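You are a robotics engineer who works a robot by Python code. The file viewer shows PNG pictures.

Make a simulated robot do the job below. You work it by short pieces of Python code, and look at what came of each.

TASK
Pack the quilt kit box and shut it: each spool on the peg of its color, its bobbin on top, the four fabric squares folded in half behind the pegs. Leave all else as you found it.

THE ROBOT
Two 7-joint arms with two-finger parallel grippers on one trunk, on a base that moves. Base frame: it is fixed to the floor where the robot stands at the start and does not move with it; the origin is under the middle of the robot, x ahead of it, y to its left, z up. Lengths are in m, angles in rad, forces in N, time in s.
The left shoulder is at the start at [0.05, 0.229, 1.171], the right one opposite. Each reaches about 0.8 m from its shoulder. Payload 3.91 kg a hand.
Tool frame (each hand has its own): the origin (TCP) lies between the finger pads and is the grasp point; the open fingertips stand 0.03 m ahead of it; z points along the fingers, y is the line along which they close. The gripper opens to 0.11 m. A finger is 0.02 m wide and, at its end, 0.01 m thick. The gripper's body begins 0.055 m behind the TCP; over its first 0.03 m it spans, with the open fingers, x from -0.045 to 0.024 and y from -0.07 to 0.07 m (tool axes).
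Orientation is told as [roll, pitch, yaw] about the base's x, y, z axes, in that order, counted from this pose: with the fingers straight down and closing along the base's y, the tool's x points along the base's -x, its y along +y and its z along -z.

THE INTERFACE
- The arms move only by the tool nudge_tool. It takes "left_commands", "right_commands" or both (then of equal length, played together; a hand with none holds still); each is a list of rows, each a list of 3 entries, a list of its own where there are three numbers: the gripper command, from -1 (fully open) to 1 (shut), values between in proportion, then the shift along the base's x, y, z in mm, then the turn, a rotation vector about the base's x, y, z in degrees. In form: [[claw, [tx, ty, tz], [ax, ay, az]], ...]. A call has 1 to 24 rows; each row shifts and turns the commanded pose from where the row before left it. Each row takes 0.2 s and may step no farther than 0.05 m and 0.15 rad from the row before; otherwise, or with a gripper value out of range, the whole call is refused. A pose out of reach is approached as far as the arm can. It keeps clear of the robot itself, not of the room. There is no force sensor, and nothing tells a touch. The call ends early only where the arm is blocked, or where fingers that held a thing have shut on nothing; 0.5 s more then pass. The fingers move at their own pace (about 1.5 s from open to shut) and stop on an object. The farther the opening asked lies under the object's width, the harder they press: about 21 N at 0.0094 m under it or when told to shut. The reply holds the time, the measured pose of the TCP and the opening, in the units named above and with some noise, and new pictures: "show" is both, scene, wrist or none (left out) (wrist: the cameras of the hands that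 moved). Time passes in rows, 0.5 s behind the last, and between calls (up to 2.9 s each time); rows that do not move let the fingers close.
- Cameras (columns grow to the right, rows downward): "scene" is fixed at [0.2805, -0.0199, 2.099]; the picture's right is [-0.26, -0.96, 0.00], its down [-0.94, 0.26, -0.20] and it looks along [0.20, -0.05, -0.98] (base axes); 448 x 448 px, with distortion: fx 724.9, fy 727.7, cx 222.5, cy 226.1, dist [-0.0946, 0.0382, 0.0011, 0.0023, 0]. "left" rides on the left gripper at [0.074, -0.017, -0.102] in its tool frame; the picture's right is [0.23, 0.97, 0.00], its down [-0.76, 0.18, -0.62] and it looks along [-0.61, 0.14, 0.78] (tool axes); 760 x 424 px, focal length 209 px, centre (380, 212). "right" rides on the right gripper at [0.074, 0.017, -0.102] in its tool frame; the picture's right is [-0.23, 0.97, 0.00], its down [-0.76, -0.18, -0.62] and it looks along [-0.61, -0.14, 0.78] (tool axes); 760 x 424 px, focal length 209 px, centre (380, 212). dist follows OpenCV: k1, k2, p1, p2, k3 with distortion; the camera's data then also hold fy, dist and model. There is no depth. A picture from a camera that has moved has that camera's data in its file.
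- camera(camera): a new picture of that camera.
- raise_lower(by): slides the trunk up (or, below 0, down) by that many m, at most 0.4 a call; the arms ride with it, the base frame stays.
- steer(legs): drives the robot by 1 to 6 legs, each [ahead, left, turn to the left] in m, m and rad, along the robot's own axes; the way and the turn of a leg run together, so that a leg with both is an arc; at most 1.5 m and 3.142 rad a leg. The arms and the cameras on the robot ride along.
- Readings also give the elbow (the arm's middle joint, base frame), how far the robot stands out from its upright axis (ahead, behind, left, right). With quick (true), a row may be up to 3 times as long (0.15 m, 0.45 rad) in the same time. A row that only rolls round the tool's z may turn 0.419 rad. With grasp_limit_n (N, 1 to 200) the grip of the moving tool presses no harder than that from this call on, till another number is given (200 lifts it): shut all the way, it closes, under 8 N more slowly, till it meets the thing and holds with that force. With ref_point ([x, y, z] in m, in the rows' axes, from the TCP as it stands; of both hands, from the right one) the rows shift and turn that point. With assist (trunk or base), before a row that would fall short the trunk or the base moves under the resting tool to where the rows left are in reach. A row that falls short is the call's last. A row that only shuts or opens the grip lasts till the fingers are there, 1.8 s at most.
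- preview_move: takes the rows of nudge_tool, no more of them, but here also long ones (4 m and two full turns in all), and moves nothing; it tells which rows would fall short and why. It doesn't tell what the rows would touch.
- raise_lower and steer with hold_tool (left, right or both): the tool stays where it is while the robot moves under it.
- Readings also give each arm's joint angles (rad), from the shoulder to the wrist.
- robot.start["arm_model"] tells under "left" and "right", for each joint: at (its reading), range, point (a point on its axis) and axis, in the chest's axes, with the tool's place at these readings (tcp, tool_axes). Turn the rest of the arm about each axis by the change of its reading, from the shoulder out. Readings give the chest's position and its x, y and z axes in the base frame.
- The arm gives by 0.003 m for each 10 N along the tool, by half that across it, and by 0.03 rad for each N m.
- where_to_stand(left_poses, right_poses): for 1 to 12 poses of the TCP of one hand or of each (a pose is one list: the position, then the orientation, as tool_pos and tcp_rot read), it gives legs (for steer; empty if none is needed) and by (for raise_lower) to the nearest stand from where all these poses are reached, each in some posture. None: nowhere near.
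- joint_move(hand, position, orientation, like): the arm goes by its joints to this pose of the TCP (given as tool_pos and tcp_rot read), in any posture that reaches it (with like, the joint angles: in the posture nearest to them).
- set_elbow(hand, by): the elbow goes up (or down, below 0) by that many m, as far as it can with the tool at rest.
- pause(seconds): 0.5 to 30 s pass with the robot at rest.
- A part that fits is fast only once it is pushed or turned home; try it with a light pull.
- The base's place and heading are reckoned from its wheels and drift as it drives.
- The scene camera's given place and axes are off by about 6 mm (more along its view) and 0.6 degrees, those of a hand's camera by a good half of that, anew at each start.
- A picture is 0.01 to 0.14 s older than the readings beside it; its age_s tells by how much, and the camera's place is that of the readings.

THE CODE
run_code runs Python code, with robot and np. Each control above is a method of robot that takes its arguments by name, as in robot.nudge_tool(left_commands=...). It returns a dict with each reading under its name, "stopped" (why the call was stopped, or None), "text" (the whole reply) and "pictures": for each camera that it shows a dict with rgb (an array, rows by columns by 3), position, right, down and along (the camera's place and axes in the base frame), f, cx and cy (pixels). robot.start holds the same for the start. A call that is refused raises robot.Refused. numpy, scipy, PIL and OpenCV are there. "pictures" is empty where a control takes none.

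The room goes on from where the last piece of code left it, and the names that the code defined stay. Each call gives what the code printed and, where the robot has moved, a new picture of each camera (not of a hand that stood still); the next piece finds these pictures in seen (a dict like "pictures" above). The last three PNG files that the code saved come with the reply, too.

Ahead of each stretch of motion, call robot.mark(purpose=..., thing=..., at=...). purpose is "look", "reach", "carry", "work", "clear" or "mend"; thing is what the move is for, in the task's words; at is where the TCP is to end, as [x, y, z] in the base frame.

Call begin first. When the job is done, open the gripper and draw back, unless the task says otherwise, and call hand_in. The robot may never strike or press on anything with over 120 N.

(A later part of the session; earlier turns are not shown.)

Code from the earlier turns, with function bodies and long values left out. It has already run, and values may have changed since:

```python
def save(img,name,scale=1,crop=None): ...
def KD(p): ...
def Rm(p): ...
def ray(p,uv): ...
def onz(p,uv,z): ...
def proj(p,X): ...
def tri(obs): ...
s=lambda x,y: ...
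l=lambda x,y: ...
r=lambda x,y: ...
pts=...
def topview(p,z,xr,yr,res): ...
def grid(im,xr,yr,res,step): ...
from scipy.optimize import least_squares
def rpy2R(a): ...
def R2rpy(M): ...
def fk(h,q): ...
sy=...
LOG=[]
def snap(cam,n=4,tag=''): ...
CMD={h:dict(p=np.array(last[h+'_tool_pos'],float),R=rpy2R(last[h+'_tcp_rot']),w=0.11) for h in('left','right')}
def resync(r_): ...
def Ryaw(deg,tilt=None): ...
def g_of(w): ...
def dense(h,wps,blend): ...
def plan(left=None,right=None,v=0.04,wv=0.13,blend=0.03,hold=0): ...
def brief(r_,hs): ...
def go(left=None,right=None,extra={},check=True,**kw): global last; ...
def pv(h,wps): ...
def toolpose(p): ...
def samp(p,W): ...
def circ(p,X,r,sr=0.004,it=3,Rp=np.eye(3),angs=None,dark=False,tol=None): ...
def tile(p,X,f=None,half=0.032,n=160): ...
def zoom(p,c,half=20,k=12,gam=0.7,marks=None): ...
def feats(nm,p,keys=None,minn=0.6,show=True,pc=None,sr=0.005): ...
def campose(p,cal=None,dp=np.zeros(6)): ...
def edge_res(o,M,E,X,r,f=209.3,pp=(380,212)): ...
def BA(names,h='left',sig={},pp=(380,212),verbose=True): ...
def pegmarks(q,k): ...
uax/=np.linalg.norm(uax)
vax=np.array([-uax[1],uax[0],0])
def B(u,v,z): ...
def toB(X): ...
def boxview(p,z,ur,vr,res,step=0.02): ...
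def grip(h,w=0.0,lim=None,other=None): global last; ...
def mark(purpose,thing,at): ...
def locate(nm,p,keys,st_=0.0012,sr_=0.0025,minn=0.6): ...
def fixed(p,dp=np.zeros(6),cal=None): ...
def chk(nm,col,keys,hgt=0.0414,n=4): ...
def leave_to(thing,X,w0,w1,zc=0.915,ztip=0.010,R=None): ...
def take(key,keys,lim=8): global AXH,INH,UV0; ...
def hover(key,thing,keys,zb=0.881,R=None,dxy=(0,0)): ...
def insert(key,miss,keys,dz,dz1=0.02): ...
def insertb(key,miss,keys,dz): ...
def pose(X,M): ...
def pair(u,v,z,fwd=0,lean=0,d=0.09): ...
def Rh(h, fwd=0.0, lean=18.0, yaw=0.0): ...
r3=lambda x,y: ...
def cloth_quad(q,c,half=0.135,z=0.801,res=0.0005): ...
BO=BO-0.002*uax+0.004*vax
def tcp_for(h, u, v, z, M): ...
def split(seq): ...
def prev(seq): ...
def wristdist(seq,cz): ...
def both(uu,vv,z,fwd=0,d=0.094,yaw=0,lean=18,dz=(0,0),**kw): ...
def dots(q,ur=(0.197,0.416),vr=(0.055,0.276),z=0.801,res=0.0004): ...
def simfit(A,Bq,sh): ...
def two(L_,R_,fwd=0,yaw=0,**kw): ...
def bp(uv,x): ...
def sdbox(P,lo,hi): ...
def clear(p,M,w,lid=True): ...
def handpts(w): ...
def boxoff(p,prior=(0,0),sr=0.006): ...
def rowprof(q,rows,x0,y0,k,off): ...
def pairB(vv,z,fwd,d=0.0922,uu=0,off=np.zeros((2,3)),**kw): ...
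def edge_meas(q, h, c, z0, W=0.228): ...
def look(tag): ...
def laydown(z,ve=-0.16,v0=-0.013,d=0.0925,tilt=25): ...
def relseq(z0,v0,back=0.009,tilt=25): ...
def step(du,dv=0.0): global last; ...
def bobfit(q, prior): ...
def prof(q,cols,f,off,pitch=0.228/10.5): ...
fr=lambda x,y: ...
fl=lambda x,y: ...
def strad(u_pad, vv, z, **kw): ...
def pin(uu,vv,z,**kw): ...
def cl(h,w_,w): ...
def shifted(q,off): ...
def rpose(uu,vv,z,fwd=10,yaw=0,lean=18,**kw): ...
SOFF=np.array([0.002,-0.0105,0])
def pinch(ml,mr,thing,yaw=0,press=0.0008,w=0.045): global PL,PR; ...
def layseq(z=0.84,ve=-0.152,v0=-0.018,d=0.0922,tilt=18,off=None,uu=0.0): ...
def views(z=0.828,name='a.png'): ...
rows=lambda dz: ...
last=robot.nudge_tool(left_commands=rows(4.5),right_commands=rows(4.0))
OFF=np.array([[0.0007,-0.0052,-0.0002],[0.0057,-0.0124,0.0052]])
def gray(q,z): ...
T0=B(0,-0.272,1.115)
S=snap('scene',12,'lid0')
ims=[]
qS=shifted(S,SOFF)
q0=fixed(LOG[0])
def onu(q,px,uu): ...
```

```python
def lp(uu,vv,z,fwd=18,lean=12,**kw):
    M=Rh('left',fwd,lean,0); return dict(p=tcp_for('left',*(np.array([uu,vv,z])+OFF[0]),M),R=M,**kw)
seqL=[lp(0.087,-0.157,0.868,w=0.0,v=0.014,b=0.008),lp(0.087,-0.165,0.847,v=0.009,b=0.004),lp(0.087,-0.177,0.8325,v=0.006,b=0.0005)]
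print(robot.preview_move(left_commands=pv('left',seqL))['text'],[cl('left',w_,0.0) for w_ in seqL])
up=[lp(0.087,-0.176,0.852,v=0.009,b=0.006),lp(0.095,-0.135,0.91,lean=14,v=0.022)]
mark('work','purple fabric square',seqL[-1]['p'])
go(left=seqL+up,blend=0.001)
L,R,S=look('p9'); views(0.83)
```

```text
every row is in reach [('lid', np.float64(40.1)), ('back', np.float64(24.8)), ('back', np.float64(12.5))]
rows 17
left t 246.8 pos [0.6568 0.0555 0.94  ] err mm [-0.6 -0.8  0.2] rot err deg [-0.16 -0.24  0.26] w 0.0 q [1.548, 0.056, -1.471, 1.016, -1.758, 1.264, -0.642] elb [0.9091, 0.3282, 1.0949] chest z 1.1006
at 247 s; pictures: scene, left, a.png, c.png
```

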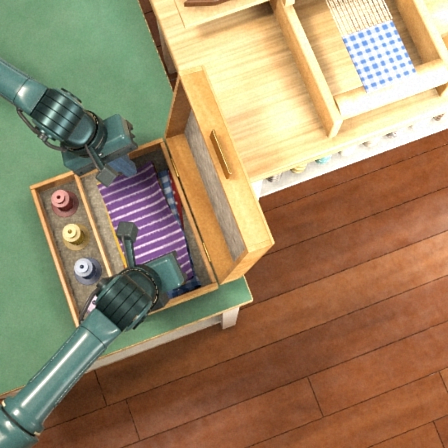

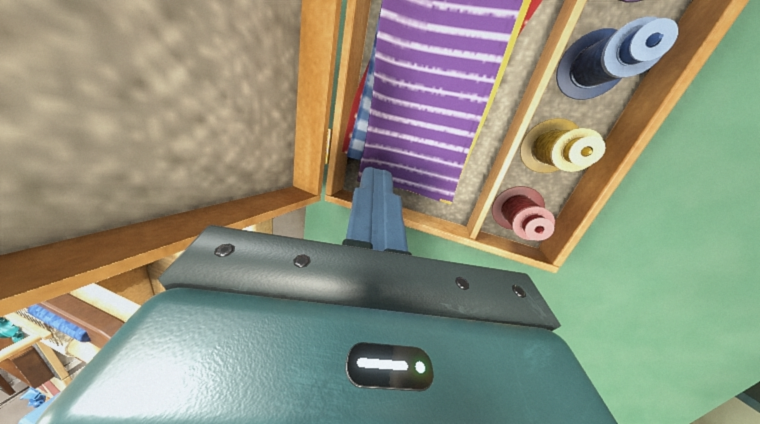

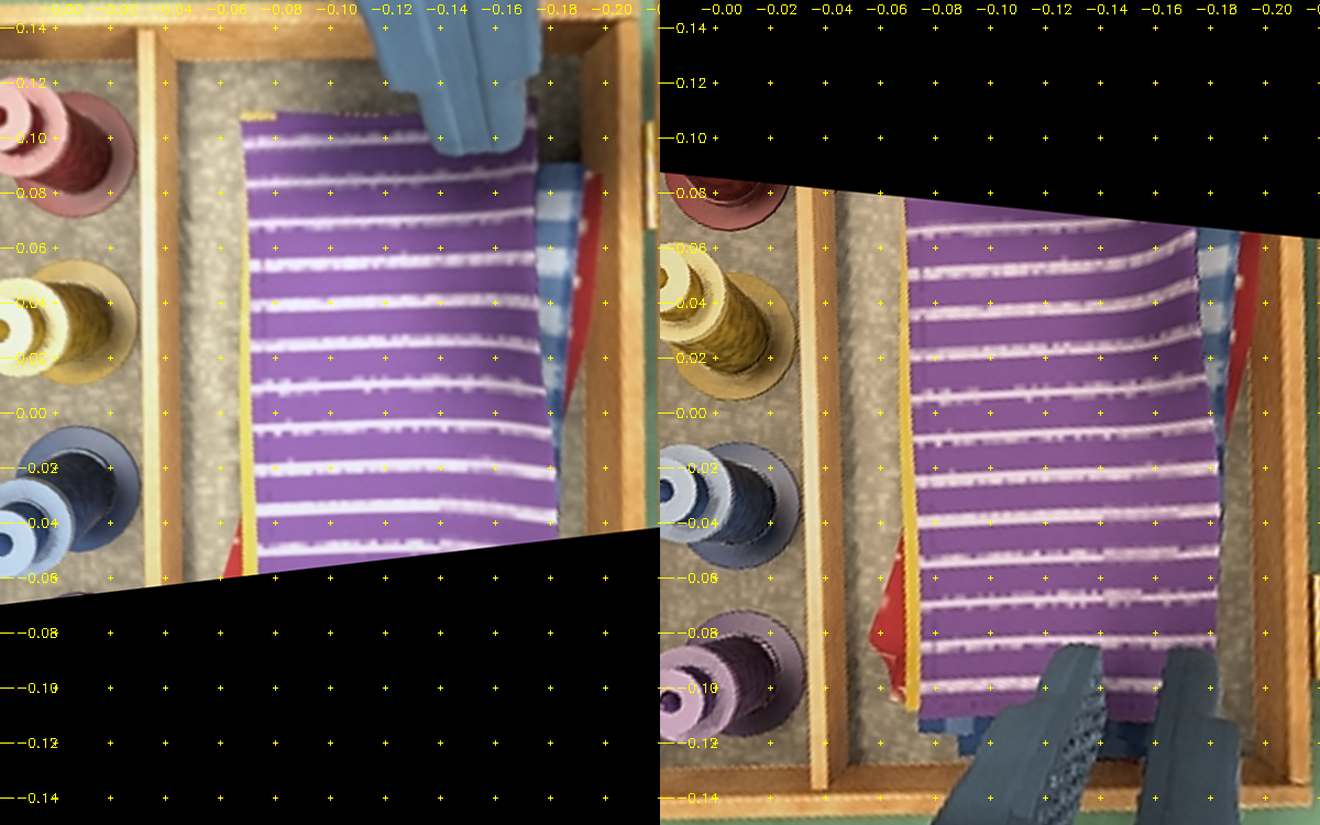

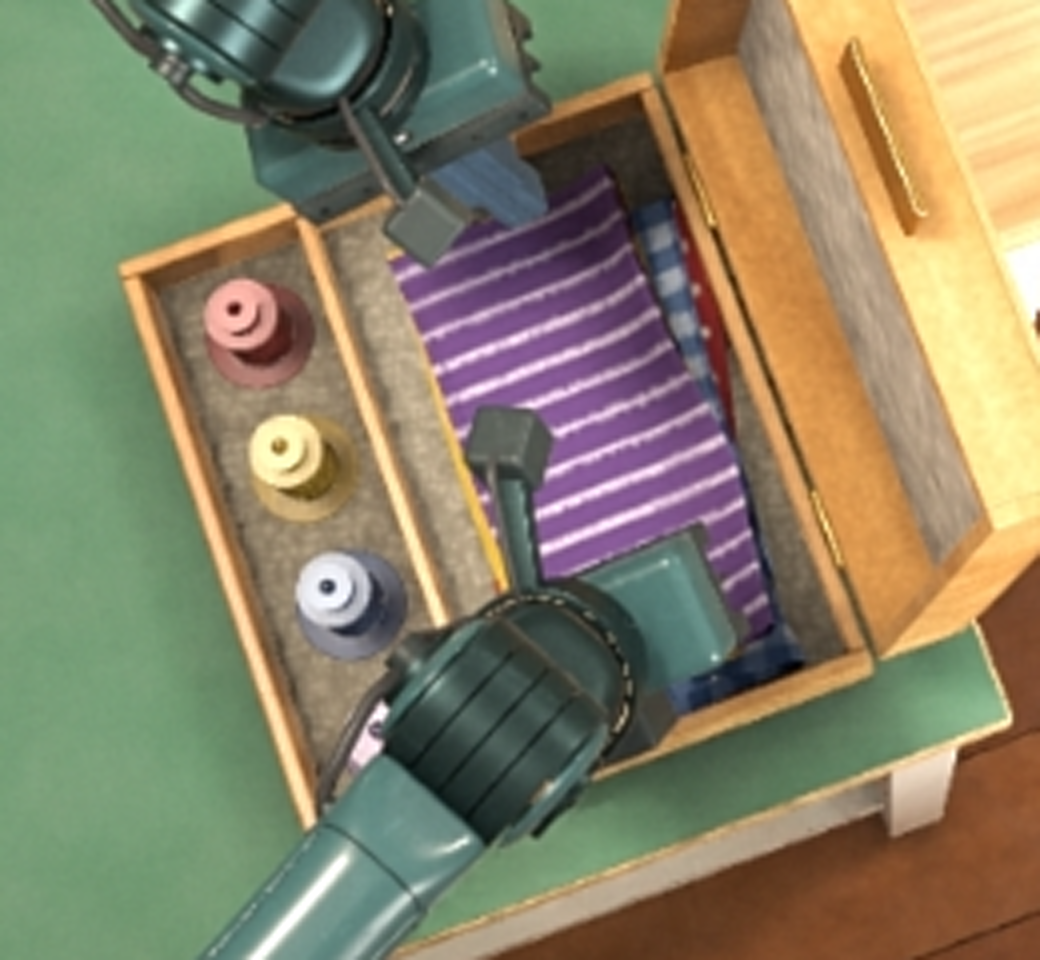

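```python
HG=np.array([-0.209,0.846]); RT=0.2805; TT=0.0135; OFFL=OFF[1].copy(); UC=-0.008
def lidwp(th,tilt,w,s=0.012,gap=0.0,back=0.0,**kw):
    a=np.radians(th); r_=np.array([np.cos(a),np.sin(a)]); t_=np.array([-np.sin(a),np.cos(a)])
    b=np.radians(tilt); d=np.array([-np.cos(b),-np.sin(b)]); e=np.array([-np.sin(b),np.cos(b)])
    C=HG+RT*r_+TT*t_-(w/2+gap)*e+(s-back)*d
    M=Rh('right',90-tilt,0,0)
    return dict(p=B(*(np.r_[UC,C]+OFFL))-0.03*M[:,2],R=M,w=w,**kw)
M1=Rh('right',30,8,0)
app=[dict(p=tcp_for('right',*(np.array([-0.065,-0.15,1.05])+OFF[1]),M1),R=M1,w=0.035,v=0.035),lidwp(100.5,50,0.045,gap=0.005,back=0.05,v=0.025)]
arc=[lidwp(100.5,50,0.045,gap=0.005)]+[lidwp(th,ti,0.016) for th,ti in((85,58),(70,55),(55,48),(40,40),(20,31),(0,22))]
print(robot.preview_move(right_commands=pv('right',app+arc))['text'])
c=np.array(last['chest position']); A=np.array(last['chest axes'])
print([round(float(np.linalg.norm(w['p']-0.19*w['R'][:,2]-(c+A[0]*0.05-A[1]*0.229))),3) for w in app+arc])
```

```text
right hand would fall short: row 9 (row 9: joint 4 at its end (1 is at the shoulder); short by 0.101 m and 0.157 rad; another posture of the arm reaches the last pose; with assist the robot looks for a place from which the rows are in reach)
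[0.499, 0.568, 0.586, 0.563, 0.482, 0.387, 0.296, 0.225, 0.252]
at 247 s; pictures: scene
```

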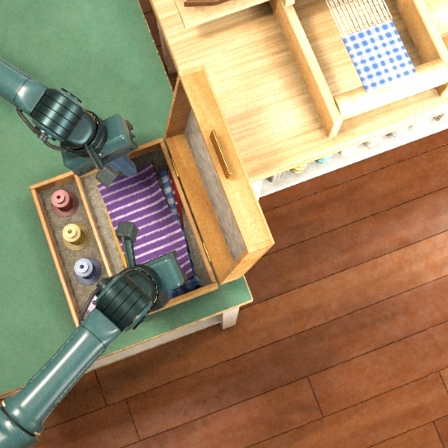

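```python
def sh(wps,dz=0,dv=0): return [dict(w,p=w['p']-[0,0,dz]-dv*vax) for w in wps]
def sched(th,end=22): return float(np.interp(th,[0,20,40,55,70,85,100.5],[end,end+10,43,52,58,60,55]))
for dz in(0.12,0.15,0.18):
  for end in(22,30):
    app=[lidwp(100.5,55,0.045,gap=0.005,back=0.05,v=0.025)]
    arc=[lidwp(100.5,55,0.045,gap=0.005)]+[lidwp(th,sched(th,end),0.016) for th in np.arange(90,-1,-5)]+[lidwp(0,end,0.03,back=0.04)]
    W=sh(app+arc,dz)
    print(dz,end,robot.preview_move(right_commands=pv('right',W))['text'])
    print([round(float(np.linalg.norm(w['p']-0.19*w['R'][:,2]-(c+A[0]*0.05-A[1]*0.229))),3) for w in W])
print(robot.start['arm_model']['right'])
```

```text
0.12 22 right hand would fall short: row 17, 18, 19, 20, 21, 22 (row 17: joint 3, 5 at its end (1 is at the shoulder); short by 0.014 m and 0.035 rad; another posture of the arm reaches the last pose; with assist the robot looks for a place from which the rows are in reach)
[0.556, 0.578, 0.557, 0.538, 0.512, 0.486, 0.459, 0.429, 0.4, 0.373, 0.344, 0.319, 0.298, 0.282, 0.273, 0.27, 0.273, 0.283, 0.299, 0.319, 0.343, 0.318]
0.12 30 right hand would fall short: row 19, 20, 21, 22 (row 19: joint 3, 5 at its end (1 is at the shoulder); short by 0.027 m and 0.052 rad; another posture of the arm reaches the last pose; with assist the robot looks for a place from which the rows are in reach)
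[0.556, 0.578, 0.557, 0.538, 0.512, 0.486, 0.459, 0.429, 0.4, 0.373, 0.344, 0.319, 0.298, 0.285, 0.277, 0.272, 0.273, 0.279, 0.29, 0.307, 0.327, 0.296]
0.15 22 right hand would fall short: row 16, 17, 18, 19, 20, 21, 22 (row 16: joint 3, 5 at its end (1 is at the shoulder); short by 0.005 m and 0.017 rad; another posture of the arm reaches the last pose; with assist the robot looks for a place from which the rows are in reach)
[0.551, 0.576, 0.553, 0.534, 0.508, 0.482, 0.456, 0.426, 0.398, 0.372, 0.345, 0.322, 0.304, 0.291, 0.285, 0.285, 0.292, 0.304, 0.322, 0.343, 0.368, 0.344]
0.15 30 right hand would fall short: row 18, 19, 20, 21, 22 (row 18: joint 3, 5 at its end (1 is at the shoulder); short by 0.018 m and 0.035 rad; another posture of the arm reaches the last pose; with assist the robot looks for a place from which the rows are in reach)
[0.551, 0.576, 0.553, 0.534, 0.508, 0.482, 0.456, 0.426, 0.398, 0.372, 0.345, 0.322, 0.304, 0.293, 0.287, 0.286, 0.289, 0.297, 0.311, 0.329, 0.352, 0.322]
0.18 22 right hand would fall short: row 16, 17, 18, 19, 20, 21, 22 (row 16: joint 3, 5 at its end (1 is at the shoulder); short by 0.018 m and 0.035 rad; another posture of the arm reaches the last pose; with assist the robot looks for a place from which the rows are in reach)
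[0.548, 0.575, 0.551, 0.532, 0.506, 0.48, 0.454, 0.425, 0.398, 0.373, 0.349, 0.328, 0.312, 0.303, 0.299, 0.302, 0.312, 0.326, 0.345, 0.368, 0.394, 0.371]
0.18 30 right hand would fall short: row 17, 18, 19, 20, 21, 22 (row 17: joint 3, 5 at its end (1 is at the shoulder); short by 0.013 m and 0.017 rad; another posture of the arm reaches the last pose; with assist the robot looks for a place from which the rows are in reach)
[0.548, 0.575, 0.551, 0.532, 0.506, 0.48, 0.454, 0.425, 0.398, 0.373, 0.349, 0.328, 0.312, 0.304, 0.301, 0.302, 0.307, 0.317, 0.333, 0.353, 0.377, 0.348]
{'at': [2.51921, 0.97162, -1.98514, 2.03977, -0.95155, 1.70047, -2.14955], 'range': [[-1.15192, 2.96706], [-0.40143, 2.56563], [-2.56563, 2.56563], [0.03491, 2.51327], [-2.86234, 2.86234], [-2.00713, 2.00713], [-3.00197, 3.00197]], 'point': [[0.05, -0.1646, 0.0], [0.05, -0.229, 0.0], [0.0806, -0.3058, 0.0426], [0.1673, -0.4747, 0.1496], [0.2316, -0.4047, 0.1739], [0.341, -0.2346, 0.2007], [0.3413, -0.2347, 0.1457]], 'axis': [[0.0, -1.0, 0.0], [0.8125, 0.0, -0.583], [0.3288, -0.8258, 0.4582], [-0.5499, 0.2271, 0.8038], [0.5363, 0.8337, 0.1314], [-0.8406, 0.5417, -0.006], [0.0062, -0.0015, -1.0]], 'slides': [False, False, False, False, False, False, False], 'tcp': [0.3422, -0.2349, 0.0107], 'tool_axes': [[-1.0, -0.0064, -0.0062], [-0.0064, 1.0, -0.0015], [0.0062, -0.0015, -1.0]]}
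at 247 s; pictures: scene
```

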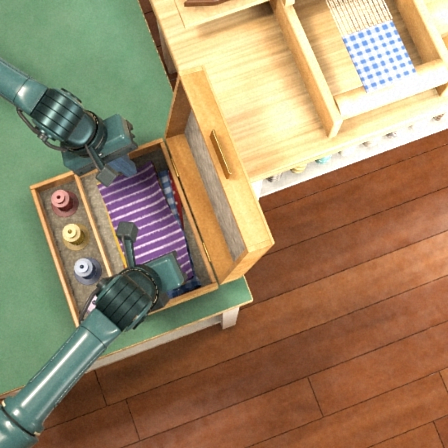

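```python
import re
def lidwp(th,tilt,w,s=0.012,gap=0.0,back=0.0,lean=0,uc=None,**kw):
    a=np.radians(th); r_=np.array([np.cos(a),np.sin(a)]); t_=np.array([-np.sin(a),np.cos(a)])
    b=np.radians(tilt); d=np.array([-np.cos(b),-np.sin(b)]); e=np.array([-np.sin(b),np.cos(b)])
    C=HG+RT*r_+TT*t_-(w/2+gap)*e+(s-back)*d
    M=Rh('right',90-tilt,lean,0)
    return dict(p=B(*(np.r_[UC if uc is None else uc,C]+OFFL))-0.03*M[:,2],R=M,w=w,**kw)
def sched(th,end=22,st=55): return float(np.interp(th,[0,20,40,55,70,85,100.5],[end,end+(52-end)*0.36,end+(52-end)*0.72,52,57,st+3,st]))
for dz in(0.0,0.07,0.13,0.18):
  for lean in(-25,-12,0,12,25):
    out=[]
    for end in(22,32,42):
        st=55 if dz>0.05 else 50
        app=[lidwp(100.5,st,0.045,gap=0.005,back=0.05,lean=lean)]
        arc=[lidwp(100.5,st,0.045,gap=0.005,lean=lean)]+[lidwp(th,sched(th,end,st),0.016,lean=lean) for th in np.arange(90,-1,-5)]+[lidwp(0,end,0.03,back=0.04,lean=lean)]
        tx=robot.preview_move(right_commands=pv('right',sh(app+arc,dz)))['text']
        m=re.search(r'\(row (\d+): ([^(;]*)',tx); out.append('OK' if 'every row' in tx else (m.group(1)+' '+m.group(2) if m else tx))
    print(dz,lean,out)
```

```text
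0.0 -25 ['2 the arm is stretched', '2 the arm is stretched', '2 the arm is stretched']
0.0 -12 ['OK', 'OK', 'OK']
0.0 0 ['18 joint 4 at its end ', '22 joint 3, 4, 5 at its end ', '22 joint 4 at its end ']
0.0 12 ['17 joint 4 at its end ', '18 joint 4 at its end ', '22 joint 4, 5 at its end ']
0.0 25 ['22 joint 4, 5 at its end ', '22 joint 4, 5 at its end ', '22 joint 4, 5 at its end ']
0.07 -25 ['2 the arm is stretched', '2 the arm is stretched', '2 the arm is stretched']
0.07 -12 ['7 the arm would meet the other arm', '7 the arm would meet the other arm', '7 the arm would meet the other arm']
0.07 0 ['18 joint 3, 5 at its end ', '20 joint 3, 5 at its end ', 'OK']
0.07 12 ['17 joint 5 at its end ', '18 joint 5 at its end ', '19 joint 5 at its end ']
0.07 25 ['OK', 'OK', 'OK']
0.13 -25 ['5 the arm would meet the other arm', '5 the arm would meet the other arm', '5 the arm would meet the other arm']
0.13 -12 ['6 the arm would meet the other arm', '6 the arm would meet the other arm', '6 the arm would meet the other arm']
0.13 0 ['17 joint 3, 5 at its end ', '18 joint 3, 5 at its end ', '20 joint 3, 5 at its end ']
0.13 12 ['15 joint 5 at its end ', '16 joint 5 at its end ', '18 joint 5 at its end ']
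0.13 25 ['OK', 'OK', 'OK']
0.18 -25 ['1 the arm would meet the other arm', '1 the arm would meet the other arm', '1 the arm would meet the other arm']
0.18 -12 ['1 the arm would meet the other arm', '1 the arm would meet the other arm', '1 the arm would meet the other arm']
0.18 0 ['4 the arm would meet the other arm', '4 the arm would meet the other arm', '4 the arm would meet the other arm']
0.18 12 ['15 joint 5 at its end ', '15 joint 5 at its end ', '17 joint 5 at its end ']
0.18 25 ['OK', 'OK', 'OK']
at 247 s; pictures: scene
```

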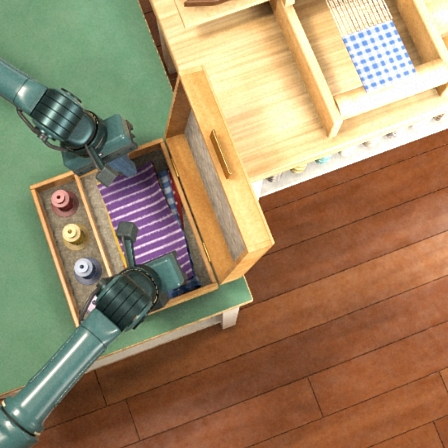

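```python
def lidwp(th,tilt,w,s=0.012,gap=0.0,back=0.0,lean=0,uc=None,**kw):
    # upper finger's pad on the tab's top face; s: how far the leading fingertip corner reaches past the tab's edge
    a=np.radians(th); r_=np.array([np.cos(a),np.sin(a)]); t_=np.array([-np.sin(a),np.cos(a)])
    b=np.radians(tilt); d=np.array([-np.cos(b),-np.sin(b)]); e=np.array([-np.sin(b),np.cos(b)])
    P=HG+RT*r_+TT*t_
    U=P+s*d if th>=tilt else P-s*r_
    C=U-(w/2+gap*-1)*e-(back+0.01*abs(np.sin(np.radians(lean))))*d
    M=Rh('right',90-tilt,lean,0)
    return dict(p=B(*(np.r_[UC if uc is None else uc,C]+OFFL))-0.03*M[:,2],R=M,w=w,**kw)
TH=[0,20,40,55,70,80,90,100.5]
def arcwp(th,lend=-18,**kw):
    f=lambda y: float(np.interp(th,TH,y))
    return lidwp(th,f([24,34,46,56,64,64,58,50]),f([.014,.014,.014,.014,.015,.016,.036,.056]),s=f([.014,.014,.013,.013,.013,.012,.014,.019]),lean=f([lend,lend,lend*.8,lend*.5,lend*.2,0,0,0]),**kw)
restL=lp(0.33,0.07,1.0,fwd=10,lean=10,w=0.11,v=0.035)
for lend in(-12,-18,-25):
    W=[lidwp(100.5,50,0.056,s=0.019,gap=0.005,back=0.055),lidwp(100.5,50,0.056,s=0.019,gap=0.005)]+[arcwp(th,lend) for th in np.arange(95,-1,-5)]+[lidwp(0,24,0.03,back=0.04,lean=lend)]
    print(lend,robot.preview_move(right_commands=pv('right',W),left_commands=pv('left',[restL]*len(W)))['text'])
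    print([round(float(np.linalg.norm(w['p']-0.19*w['R'][:,2]-(c+A[0]*0.05-A[1]*0.229))),3) for w in W])
```

```text
-12 every row is in reach
[0.573, 0.593, 0.582, 0.576, 0.569, 0.561, 0.539, 0.516, 0.484, 0.451, 0.42, 0.388, 0.357, 0.329, 0.303, 0.282, 0.265, 0.255, 0.249, 0.25, 0.257, 0.269, 0.238]
-18 every row is in reach
[0.573, 0.593, 0.582, 0.576, 0.569, 0.561, 0.539, 0.517, 0.485, 0.454, 0.424, 0.392, 0.363, 0.337, 0.313, 0.294, 0.279, 0.27, 0.265, 0.266, 0.273, 0.285, 0.255]
-25 every row is in reach
[0.573, 0.593, 0.582, 0.576, 0.569, 0.561, 0.539, 0.518, 0.487, 0.457, 0.428, 0.398, 0.372, 0.348, 0.327, 0.31, 0.298, 0.291, 0.287, 0.288, 0.294, 0.306, 0.277]
at 247 s; pictures: scene
```

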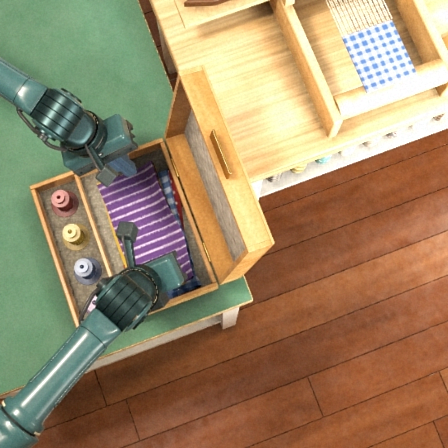

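```python
M1=Rh('right',28,9,0)
Rw=[dict(p=tcp_for('right',*(np.array([-0.072,-0.15,1.04])+OFF[1]),M1),R=M1,w=0.035,v=0.035),lidwp(100.5,49,0.056,s=0.019,gap=0.005,back=0.055,v=0.025)]
Lw=[lp(0.19,-0.06,0.97,fwd=14,lean=12,w=0.05,v=0.035),restL]
print(robot.preview_move(right_commands=pv('right',Rw),left_commands=pv('left',Lw))['text'])
mark('reach','lid of the quilt kit box',lidwp(100.5,49,0.056,s=0.019,gap=0.005)['p'])
go(left=Lw,right=Rw,blend=0.04)
L,R,S=look('lid1')
save(R['rgb'],'a.png',1.6); save(S['rgb'],'c.png',4,crop=(0,60,290,360))
```

```text
every row is in reach
rows 11
left t 249.4 pos [0.8702 0.2777 1.0313] err mm [-0.1 -0.2  0.7] rot err deg [-0.34  0.1  -0.19] w 0.1098 q [1.665, 0.956, -1.281, 2.079, -1.426, 1.625, -0.445] elb [1.141, 0.47, 1.1249] chest z 1.1008
right t 249.4 pos [ 0.5721 -0.0472  1.1597] err mm [ 1.  -0.3  0.4] rot err deg [0.31 0.14 0.09] w 0.0545 q [2.059, 0.262, -1.864, 0.866, -1.513, 1.168, -0.944] elb [0.3911, 0.3162, 1.238] chest z 1.1008
at 249 s; pictures: scene, right, left, a.png, c.png
```

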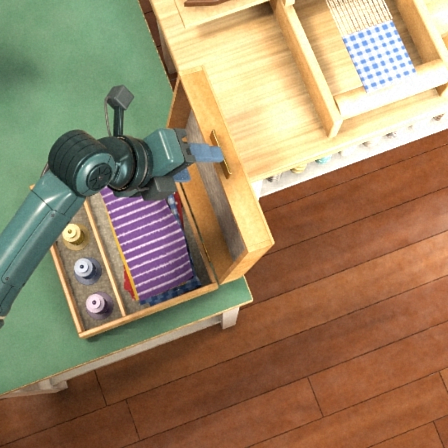

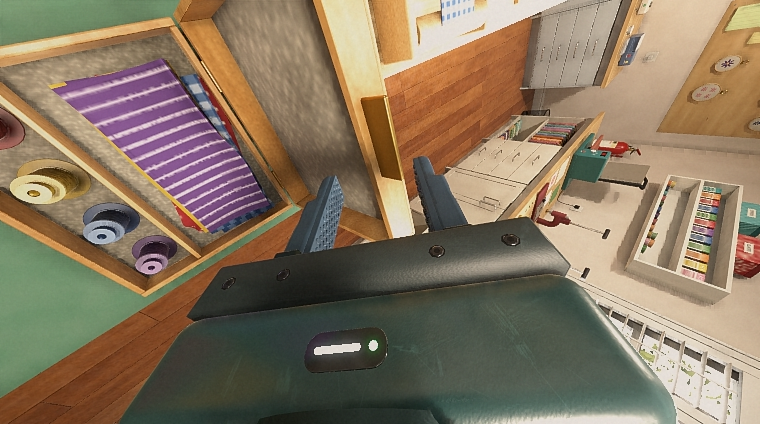

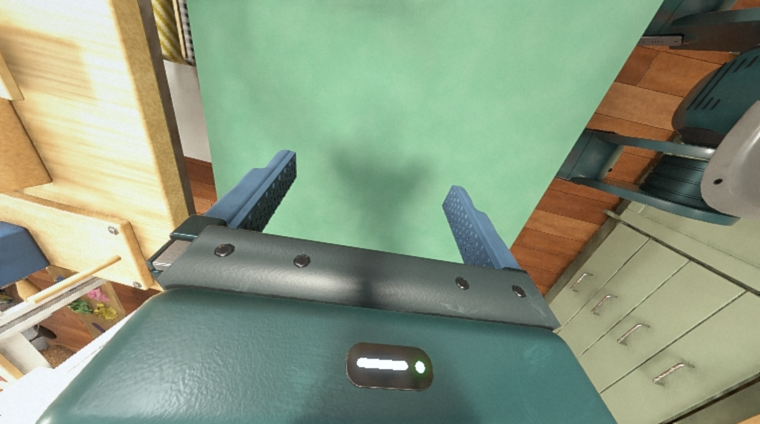

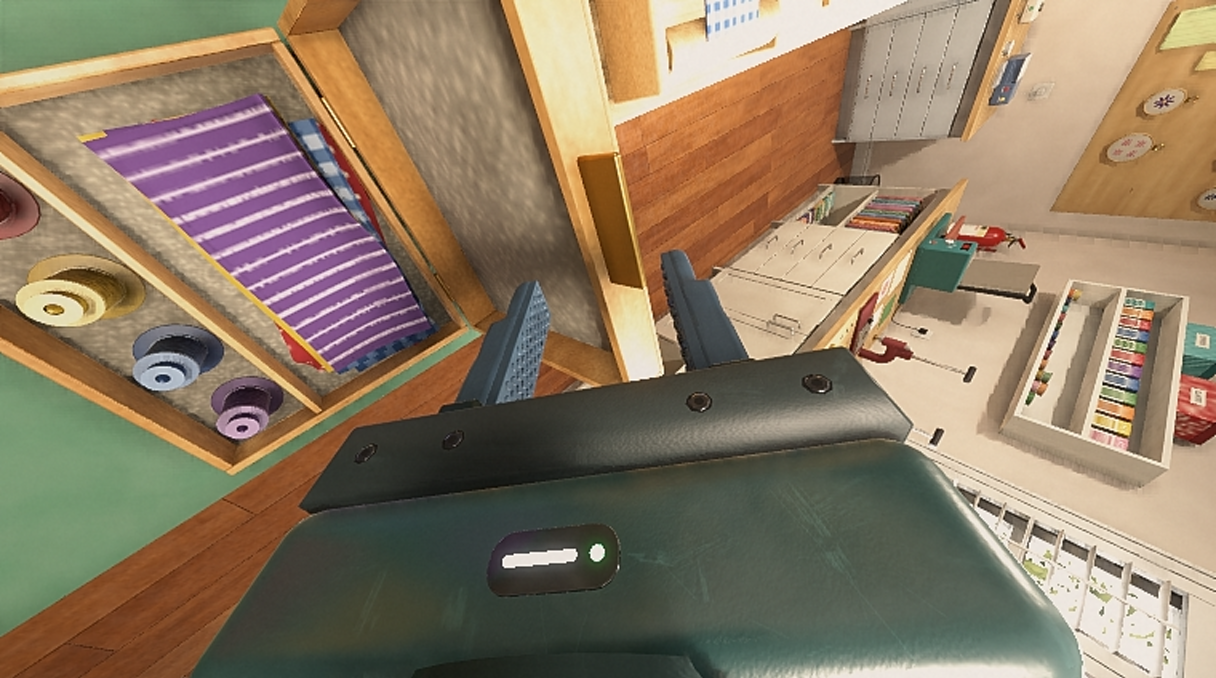

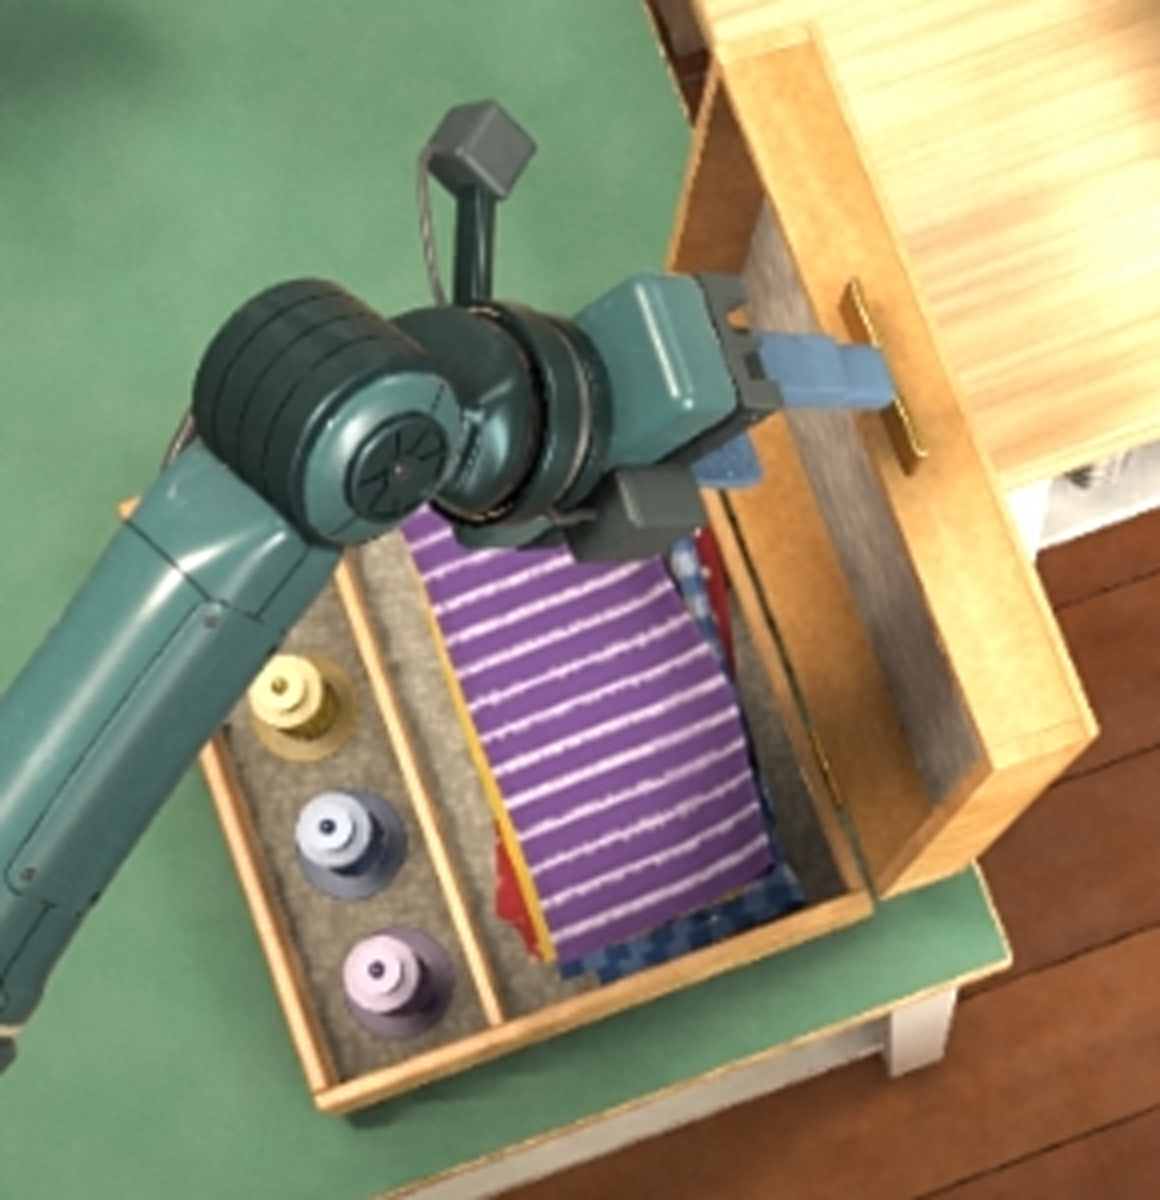

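```python
R=snap('right',10,'lid1b'); qR=shifted(fixed(R),OFFL)
def lidpt(uu,r,t,th=100.5):
    a=np.radians(th); return B(uu,*(HG+r*np.array([np.cos(a),np.sin(a)])+t*np.array([-np.sin(a),np.cos(a)])))
mk=[lidpt(uu,r,t) for uu in(-.034,.034) for r,t in((0.26,0.0095),(0.2815,0.0095),(0.2815,0.0135))]+[lidpt(uu,0.258,t) for uu in(-.143,-0.07,0,0.07) for t in(0,0.04)]
save(zoom(R,(385,150),70,8,0.8,marks=[proj(qR,X) for X in mk]),'a.png')
save(zoom(R,(155,150),155,4,0.9,marks=[proj(qR,B(uu,vv,0.846)) for uu in(-.143,.143) for vv in(-.207,0.045)]+[proj(qR,B(uu,0,0.872)) for uu in(-.098,-.0327,.0327)]),'b.png')
```

```text
at 249 s; pictures: a.png, b.png
```

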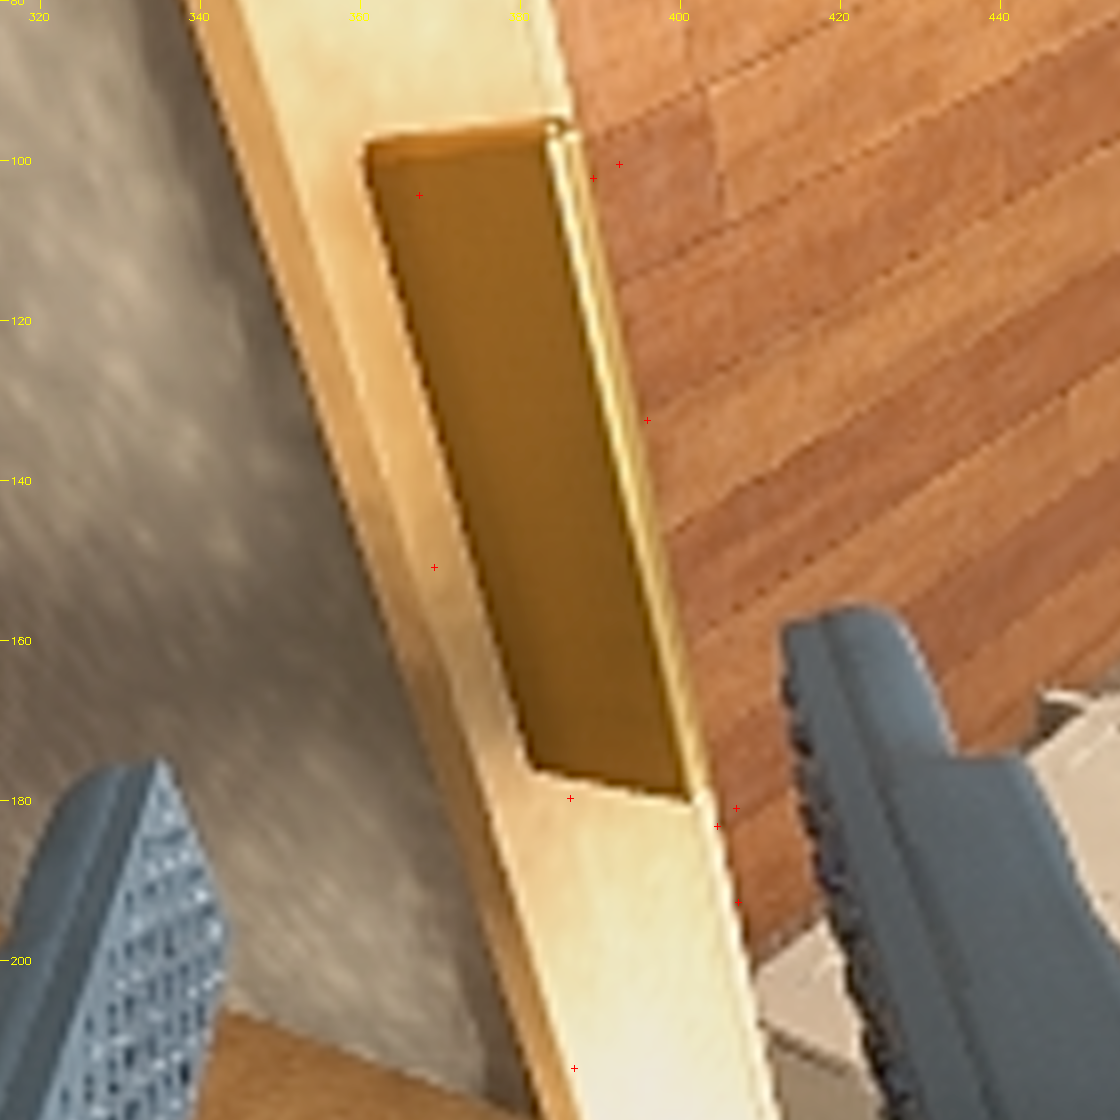

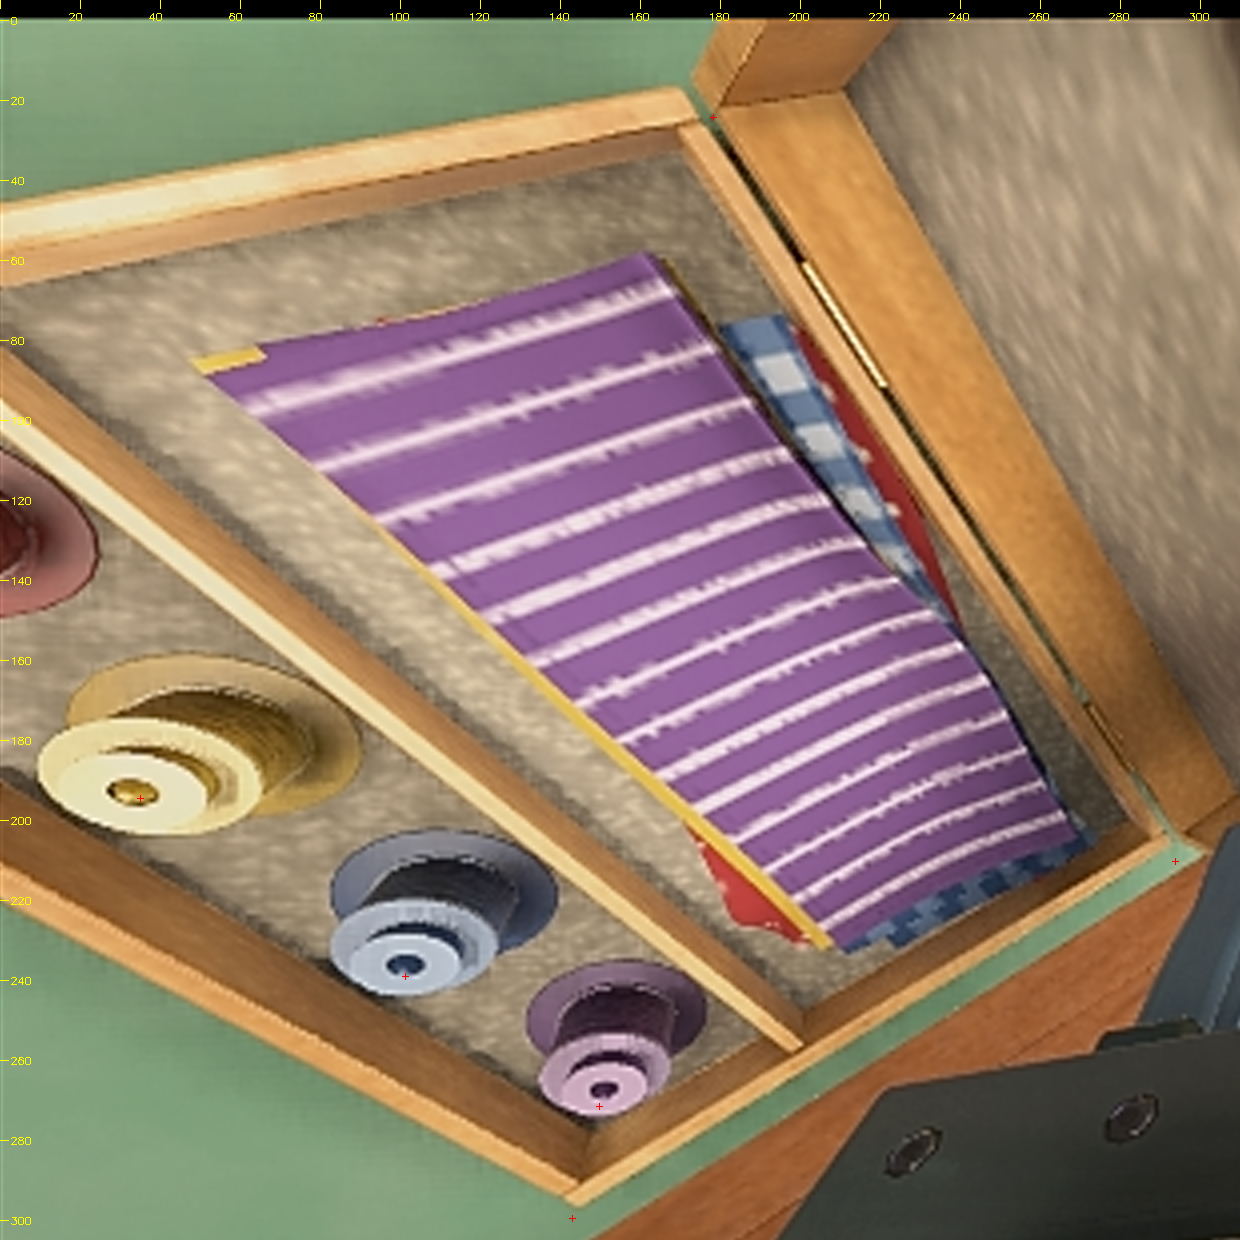

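```python
q=fixed(R)
ob={'tn':((401.3,180.0),(-0.0335,0.2815,0.0095)),'tf':((383.3,97.0),(0.0335,0.2815,0.0095)),'bn':((381.5,176.2),(-0.0335,0.260,0.0095)),'bf':((360.6,99.6),(0.0335,0.260,0.0095))}
E=np.array([uax,vax,[0,0,1]])
for hl in(0.0325,0.0335,0.0345):
    def res(x): return np.concatenate([proj(q,lidpt(np.sign(m[0])*hl,m[1]+(x[3] if m[1]<0.27 else 0),m[2])+x[:3]@E)-np.array(px) for px,m in ob.values()])
    r_=least_squares(res,np.r_[OFFL,0],x_scale=1e-3); print(hl,np.round(r_.x,4),np.round(r_.fun,1))
print('bobfit',bobfit(q,OFFL))
# scene: finger tips against the handle
qS=shifted(S,SOFF); tp,tR=R['tp'],R['tR']; w=R['w']
sy=np.sign(tR[2,1])
pts=[tp+tR@np.array([x,sy*y,0.03]) for x in(-.01,.01) for y in(w/2,w/2+0.01,-w/2)]
mk=[proj(qS,X-OFFL@E) for X in pts]+[proj(qS,lidpt(uu,r,t)) for uu in(-.0335,.0335) for r,t in((0.26,0.0095),(0.2815,0.0095),(0.2815,0.0135))]
save(zoom(S,(208,157),30,16,1.2,marks=mk),'a.png')
```

```text
0.0325 [ 0.0126 -0.0055  0.009  -0.0004] [-0.7 -0.   0.5 -0.2 -0.4  0.2  0.3 -0. ]
0.0335 [ 0.0108 -0.0086  0.0052 -0.0011] [-0.7 -0.   0.5 -0.2 -0.4  0.2  0.3 -0. ]
0.0345 [ 0.009  -0.0117  0.0015 -0.0018] [-0.7 -0.   0.5 -0.2 -0.4  0.2  0.3 -0. ]
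bobfit (array([ 0.0063, -0.0107,  0.0017]), 3)
Traceback (most recent call last):
  File "code113", line 10, in <module>
    qS=shifted(S,SOFF); tp,tR=R['tp'],R['tR']; w=R['w']
                              ~^^^^^^
KeyError: 'tp'
at 249 s; pictures: none, as the robot has not moved
```

```python
OFFL=np.array([0.008,-0.011,0.002])
tp,tR=CMD['right']['p'],CMD['right']['R']; w=0.0545
sy=np.sign(tR[2,1])
pts=[tp+tR@np.array([x,sy*y,0.03]) for x in(-.01,.01) for y in(w/2,w/2+0.01,-w/2)]
mk=[proj(qS,X-OFFL@E) for X in pts]+[proj(qS,lidpt(uu,r,t)) for uu in(-.0345,.0345) for r,t in((0.258,0.0095),(0.2815,0.0095),(0.2815,0.0135))]
save(zoom(S,(208,157),30,16,1.2,marks=mk),'a.png')
RT=0.281
eng=lidwp(100.5,49,0.056,s=0.018,gap=0.004,v=0.012)
print(robot.preview_move(right_commands=pv('right',[eng]))['text'], np.linalg.norm(eng['p']-0.19*eng['R'][:,2]-(c+A[0]*0.05-A[1]*0.229)))
```

```text
every row is in reach 0.5870330560108037
at 249 s; pictures: scene, a.png
```

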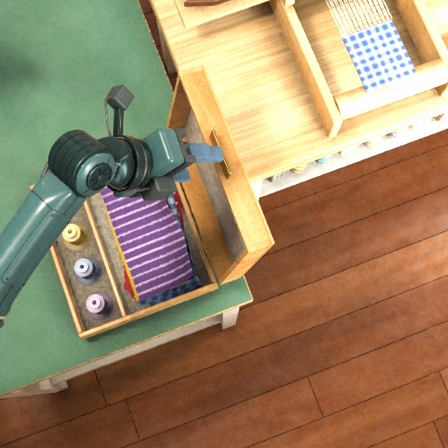

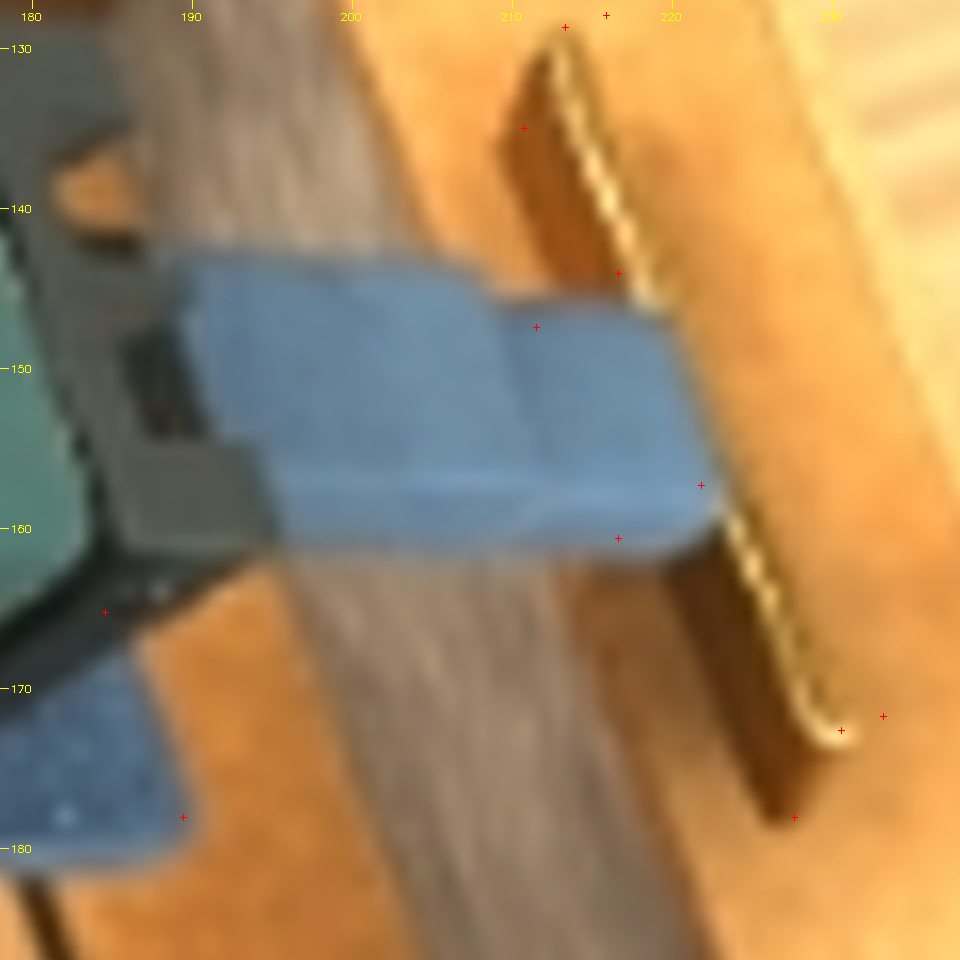

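```python
OFFL=np.array([0.008,-0.0107,0.005]); TH=[0,20,40,55,70,80,90,100]
eng=lidwp(100,49,0.056,s=0.018,gap=0.003,v=0.013)
mark('reach','lid of the quilt kit box',eng['p'])
go(right=[eng])
R2=snap('right',8,'lid2'); S=snap('scene',6,'lid2'); qR=shifted(fixed(R2),OFFL)
mk=[lidpt(uu,r,t,100) for uu in(-.0335,.0335) for r,t in((0.259,0.0095),(0.281,0.0095),(0.281,0.0135))]
save(zoom(R2,(385,170),80,7,0.8,marks=[proj(qR,X) for X in mk]),'a.png'); save(zoom(S,(215,157),40,12,1.2),'b.png')
```

```text
rows 5
right t 250.8 pos [ 0.5765 -0.0775  1.1182] err mm [ 0.3 -1.   0.2] rot err deg [0.2  0.02 0.09] w 0.0545 q [1.953, 0.19, -1.864, 0.709, -1.522, 1.096, -1.011] elb [0.4148, 0.302, 1.2101] chest z 1.1008
at 251 s; pictures: scene, right, a.png, b.png
```

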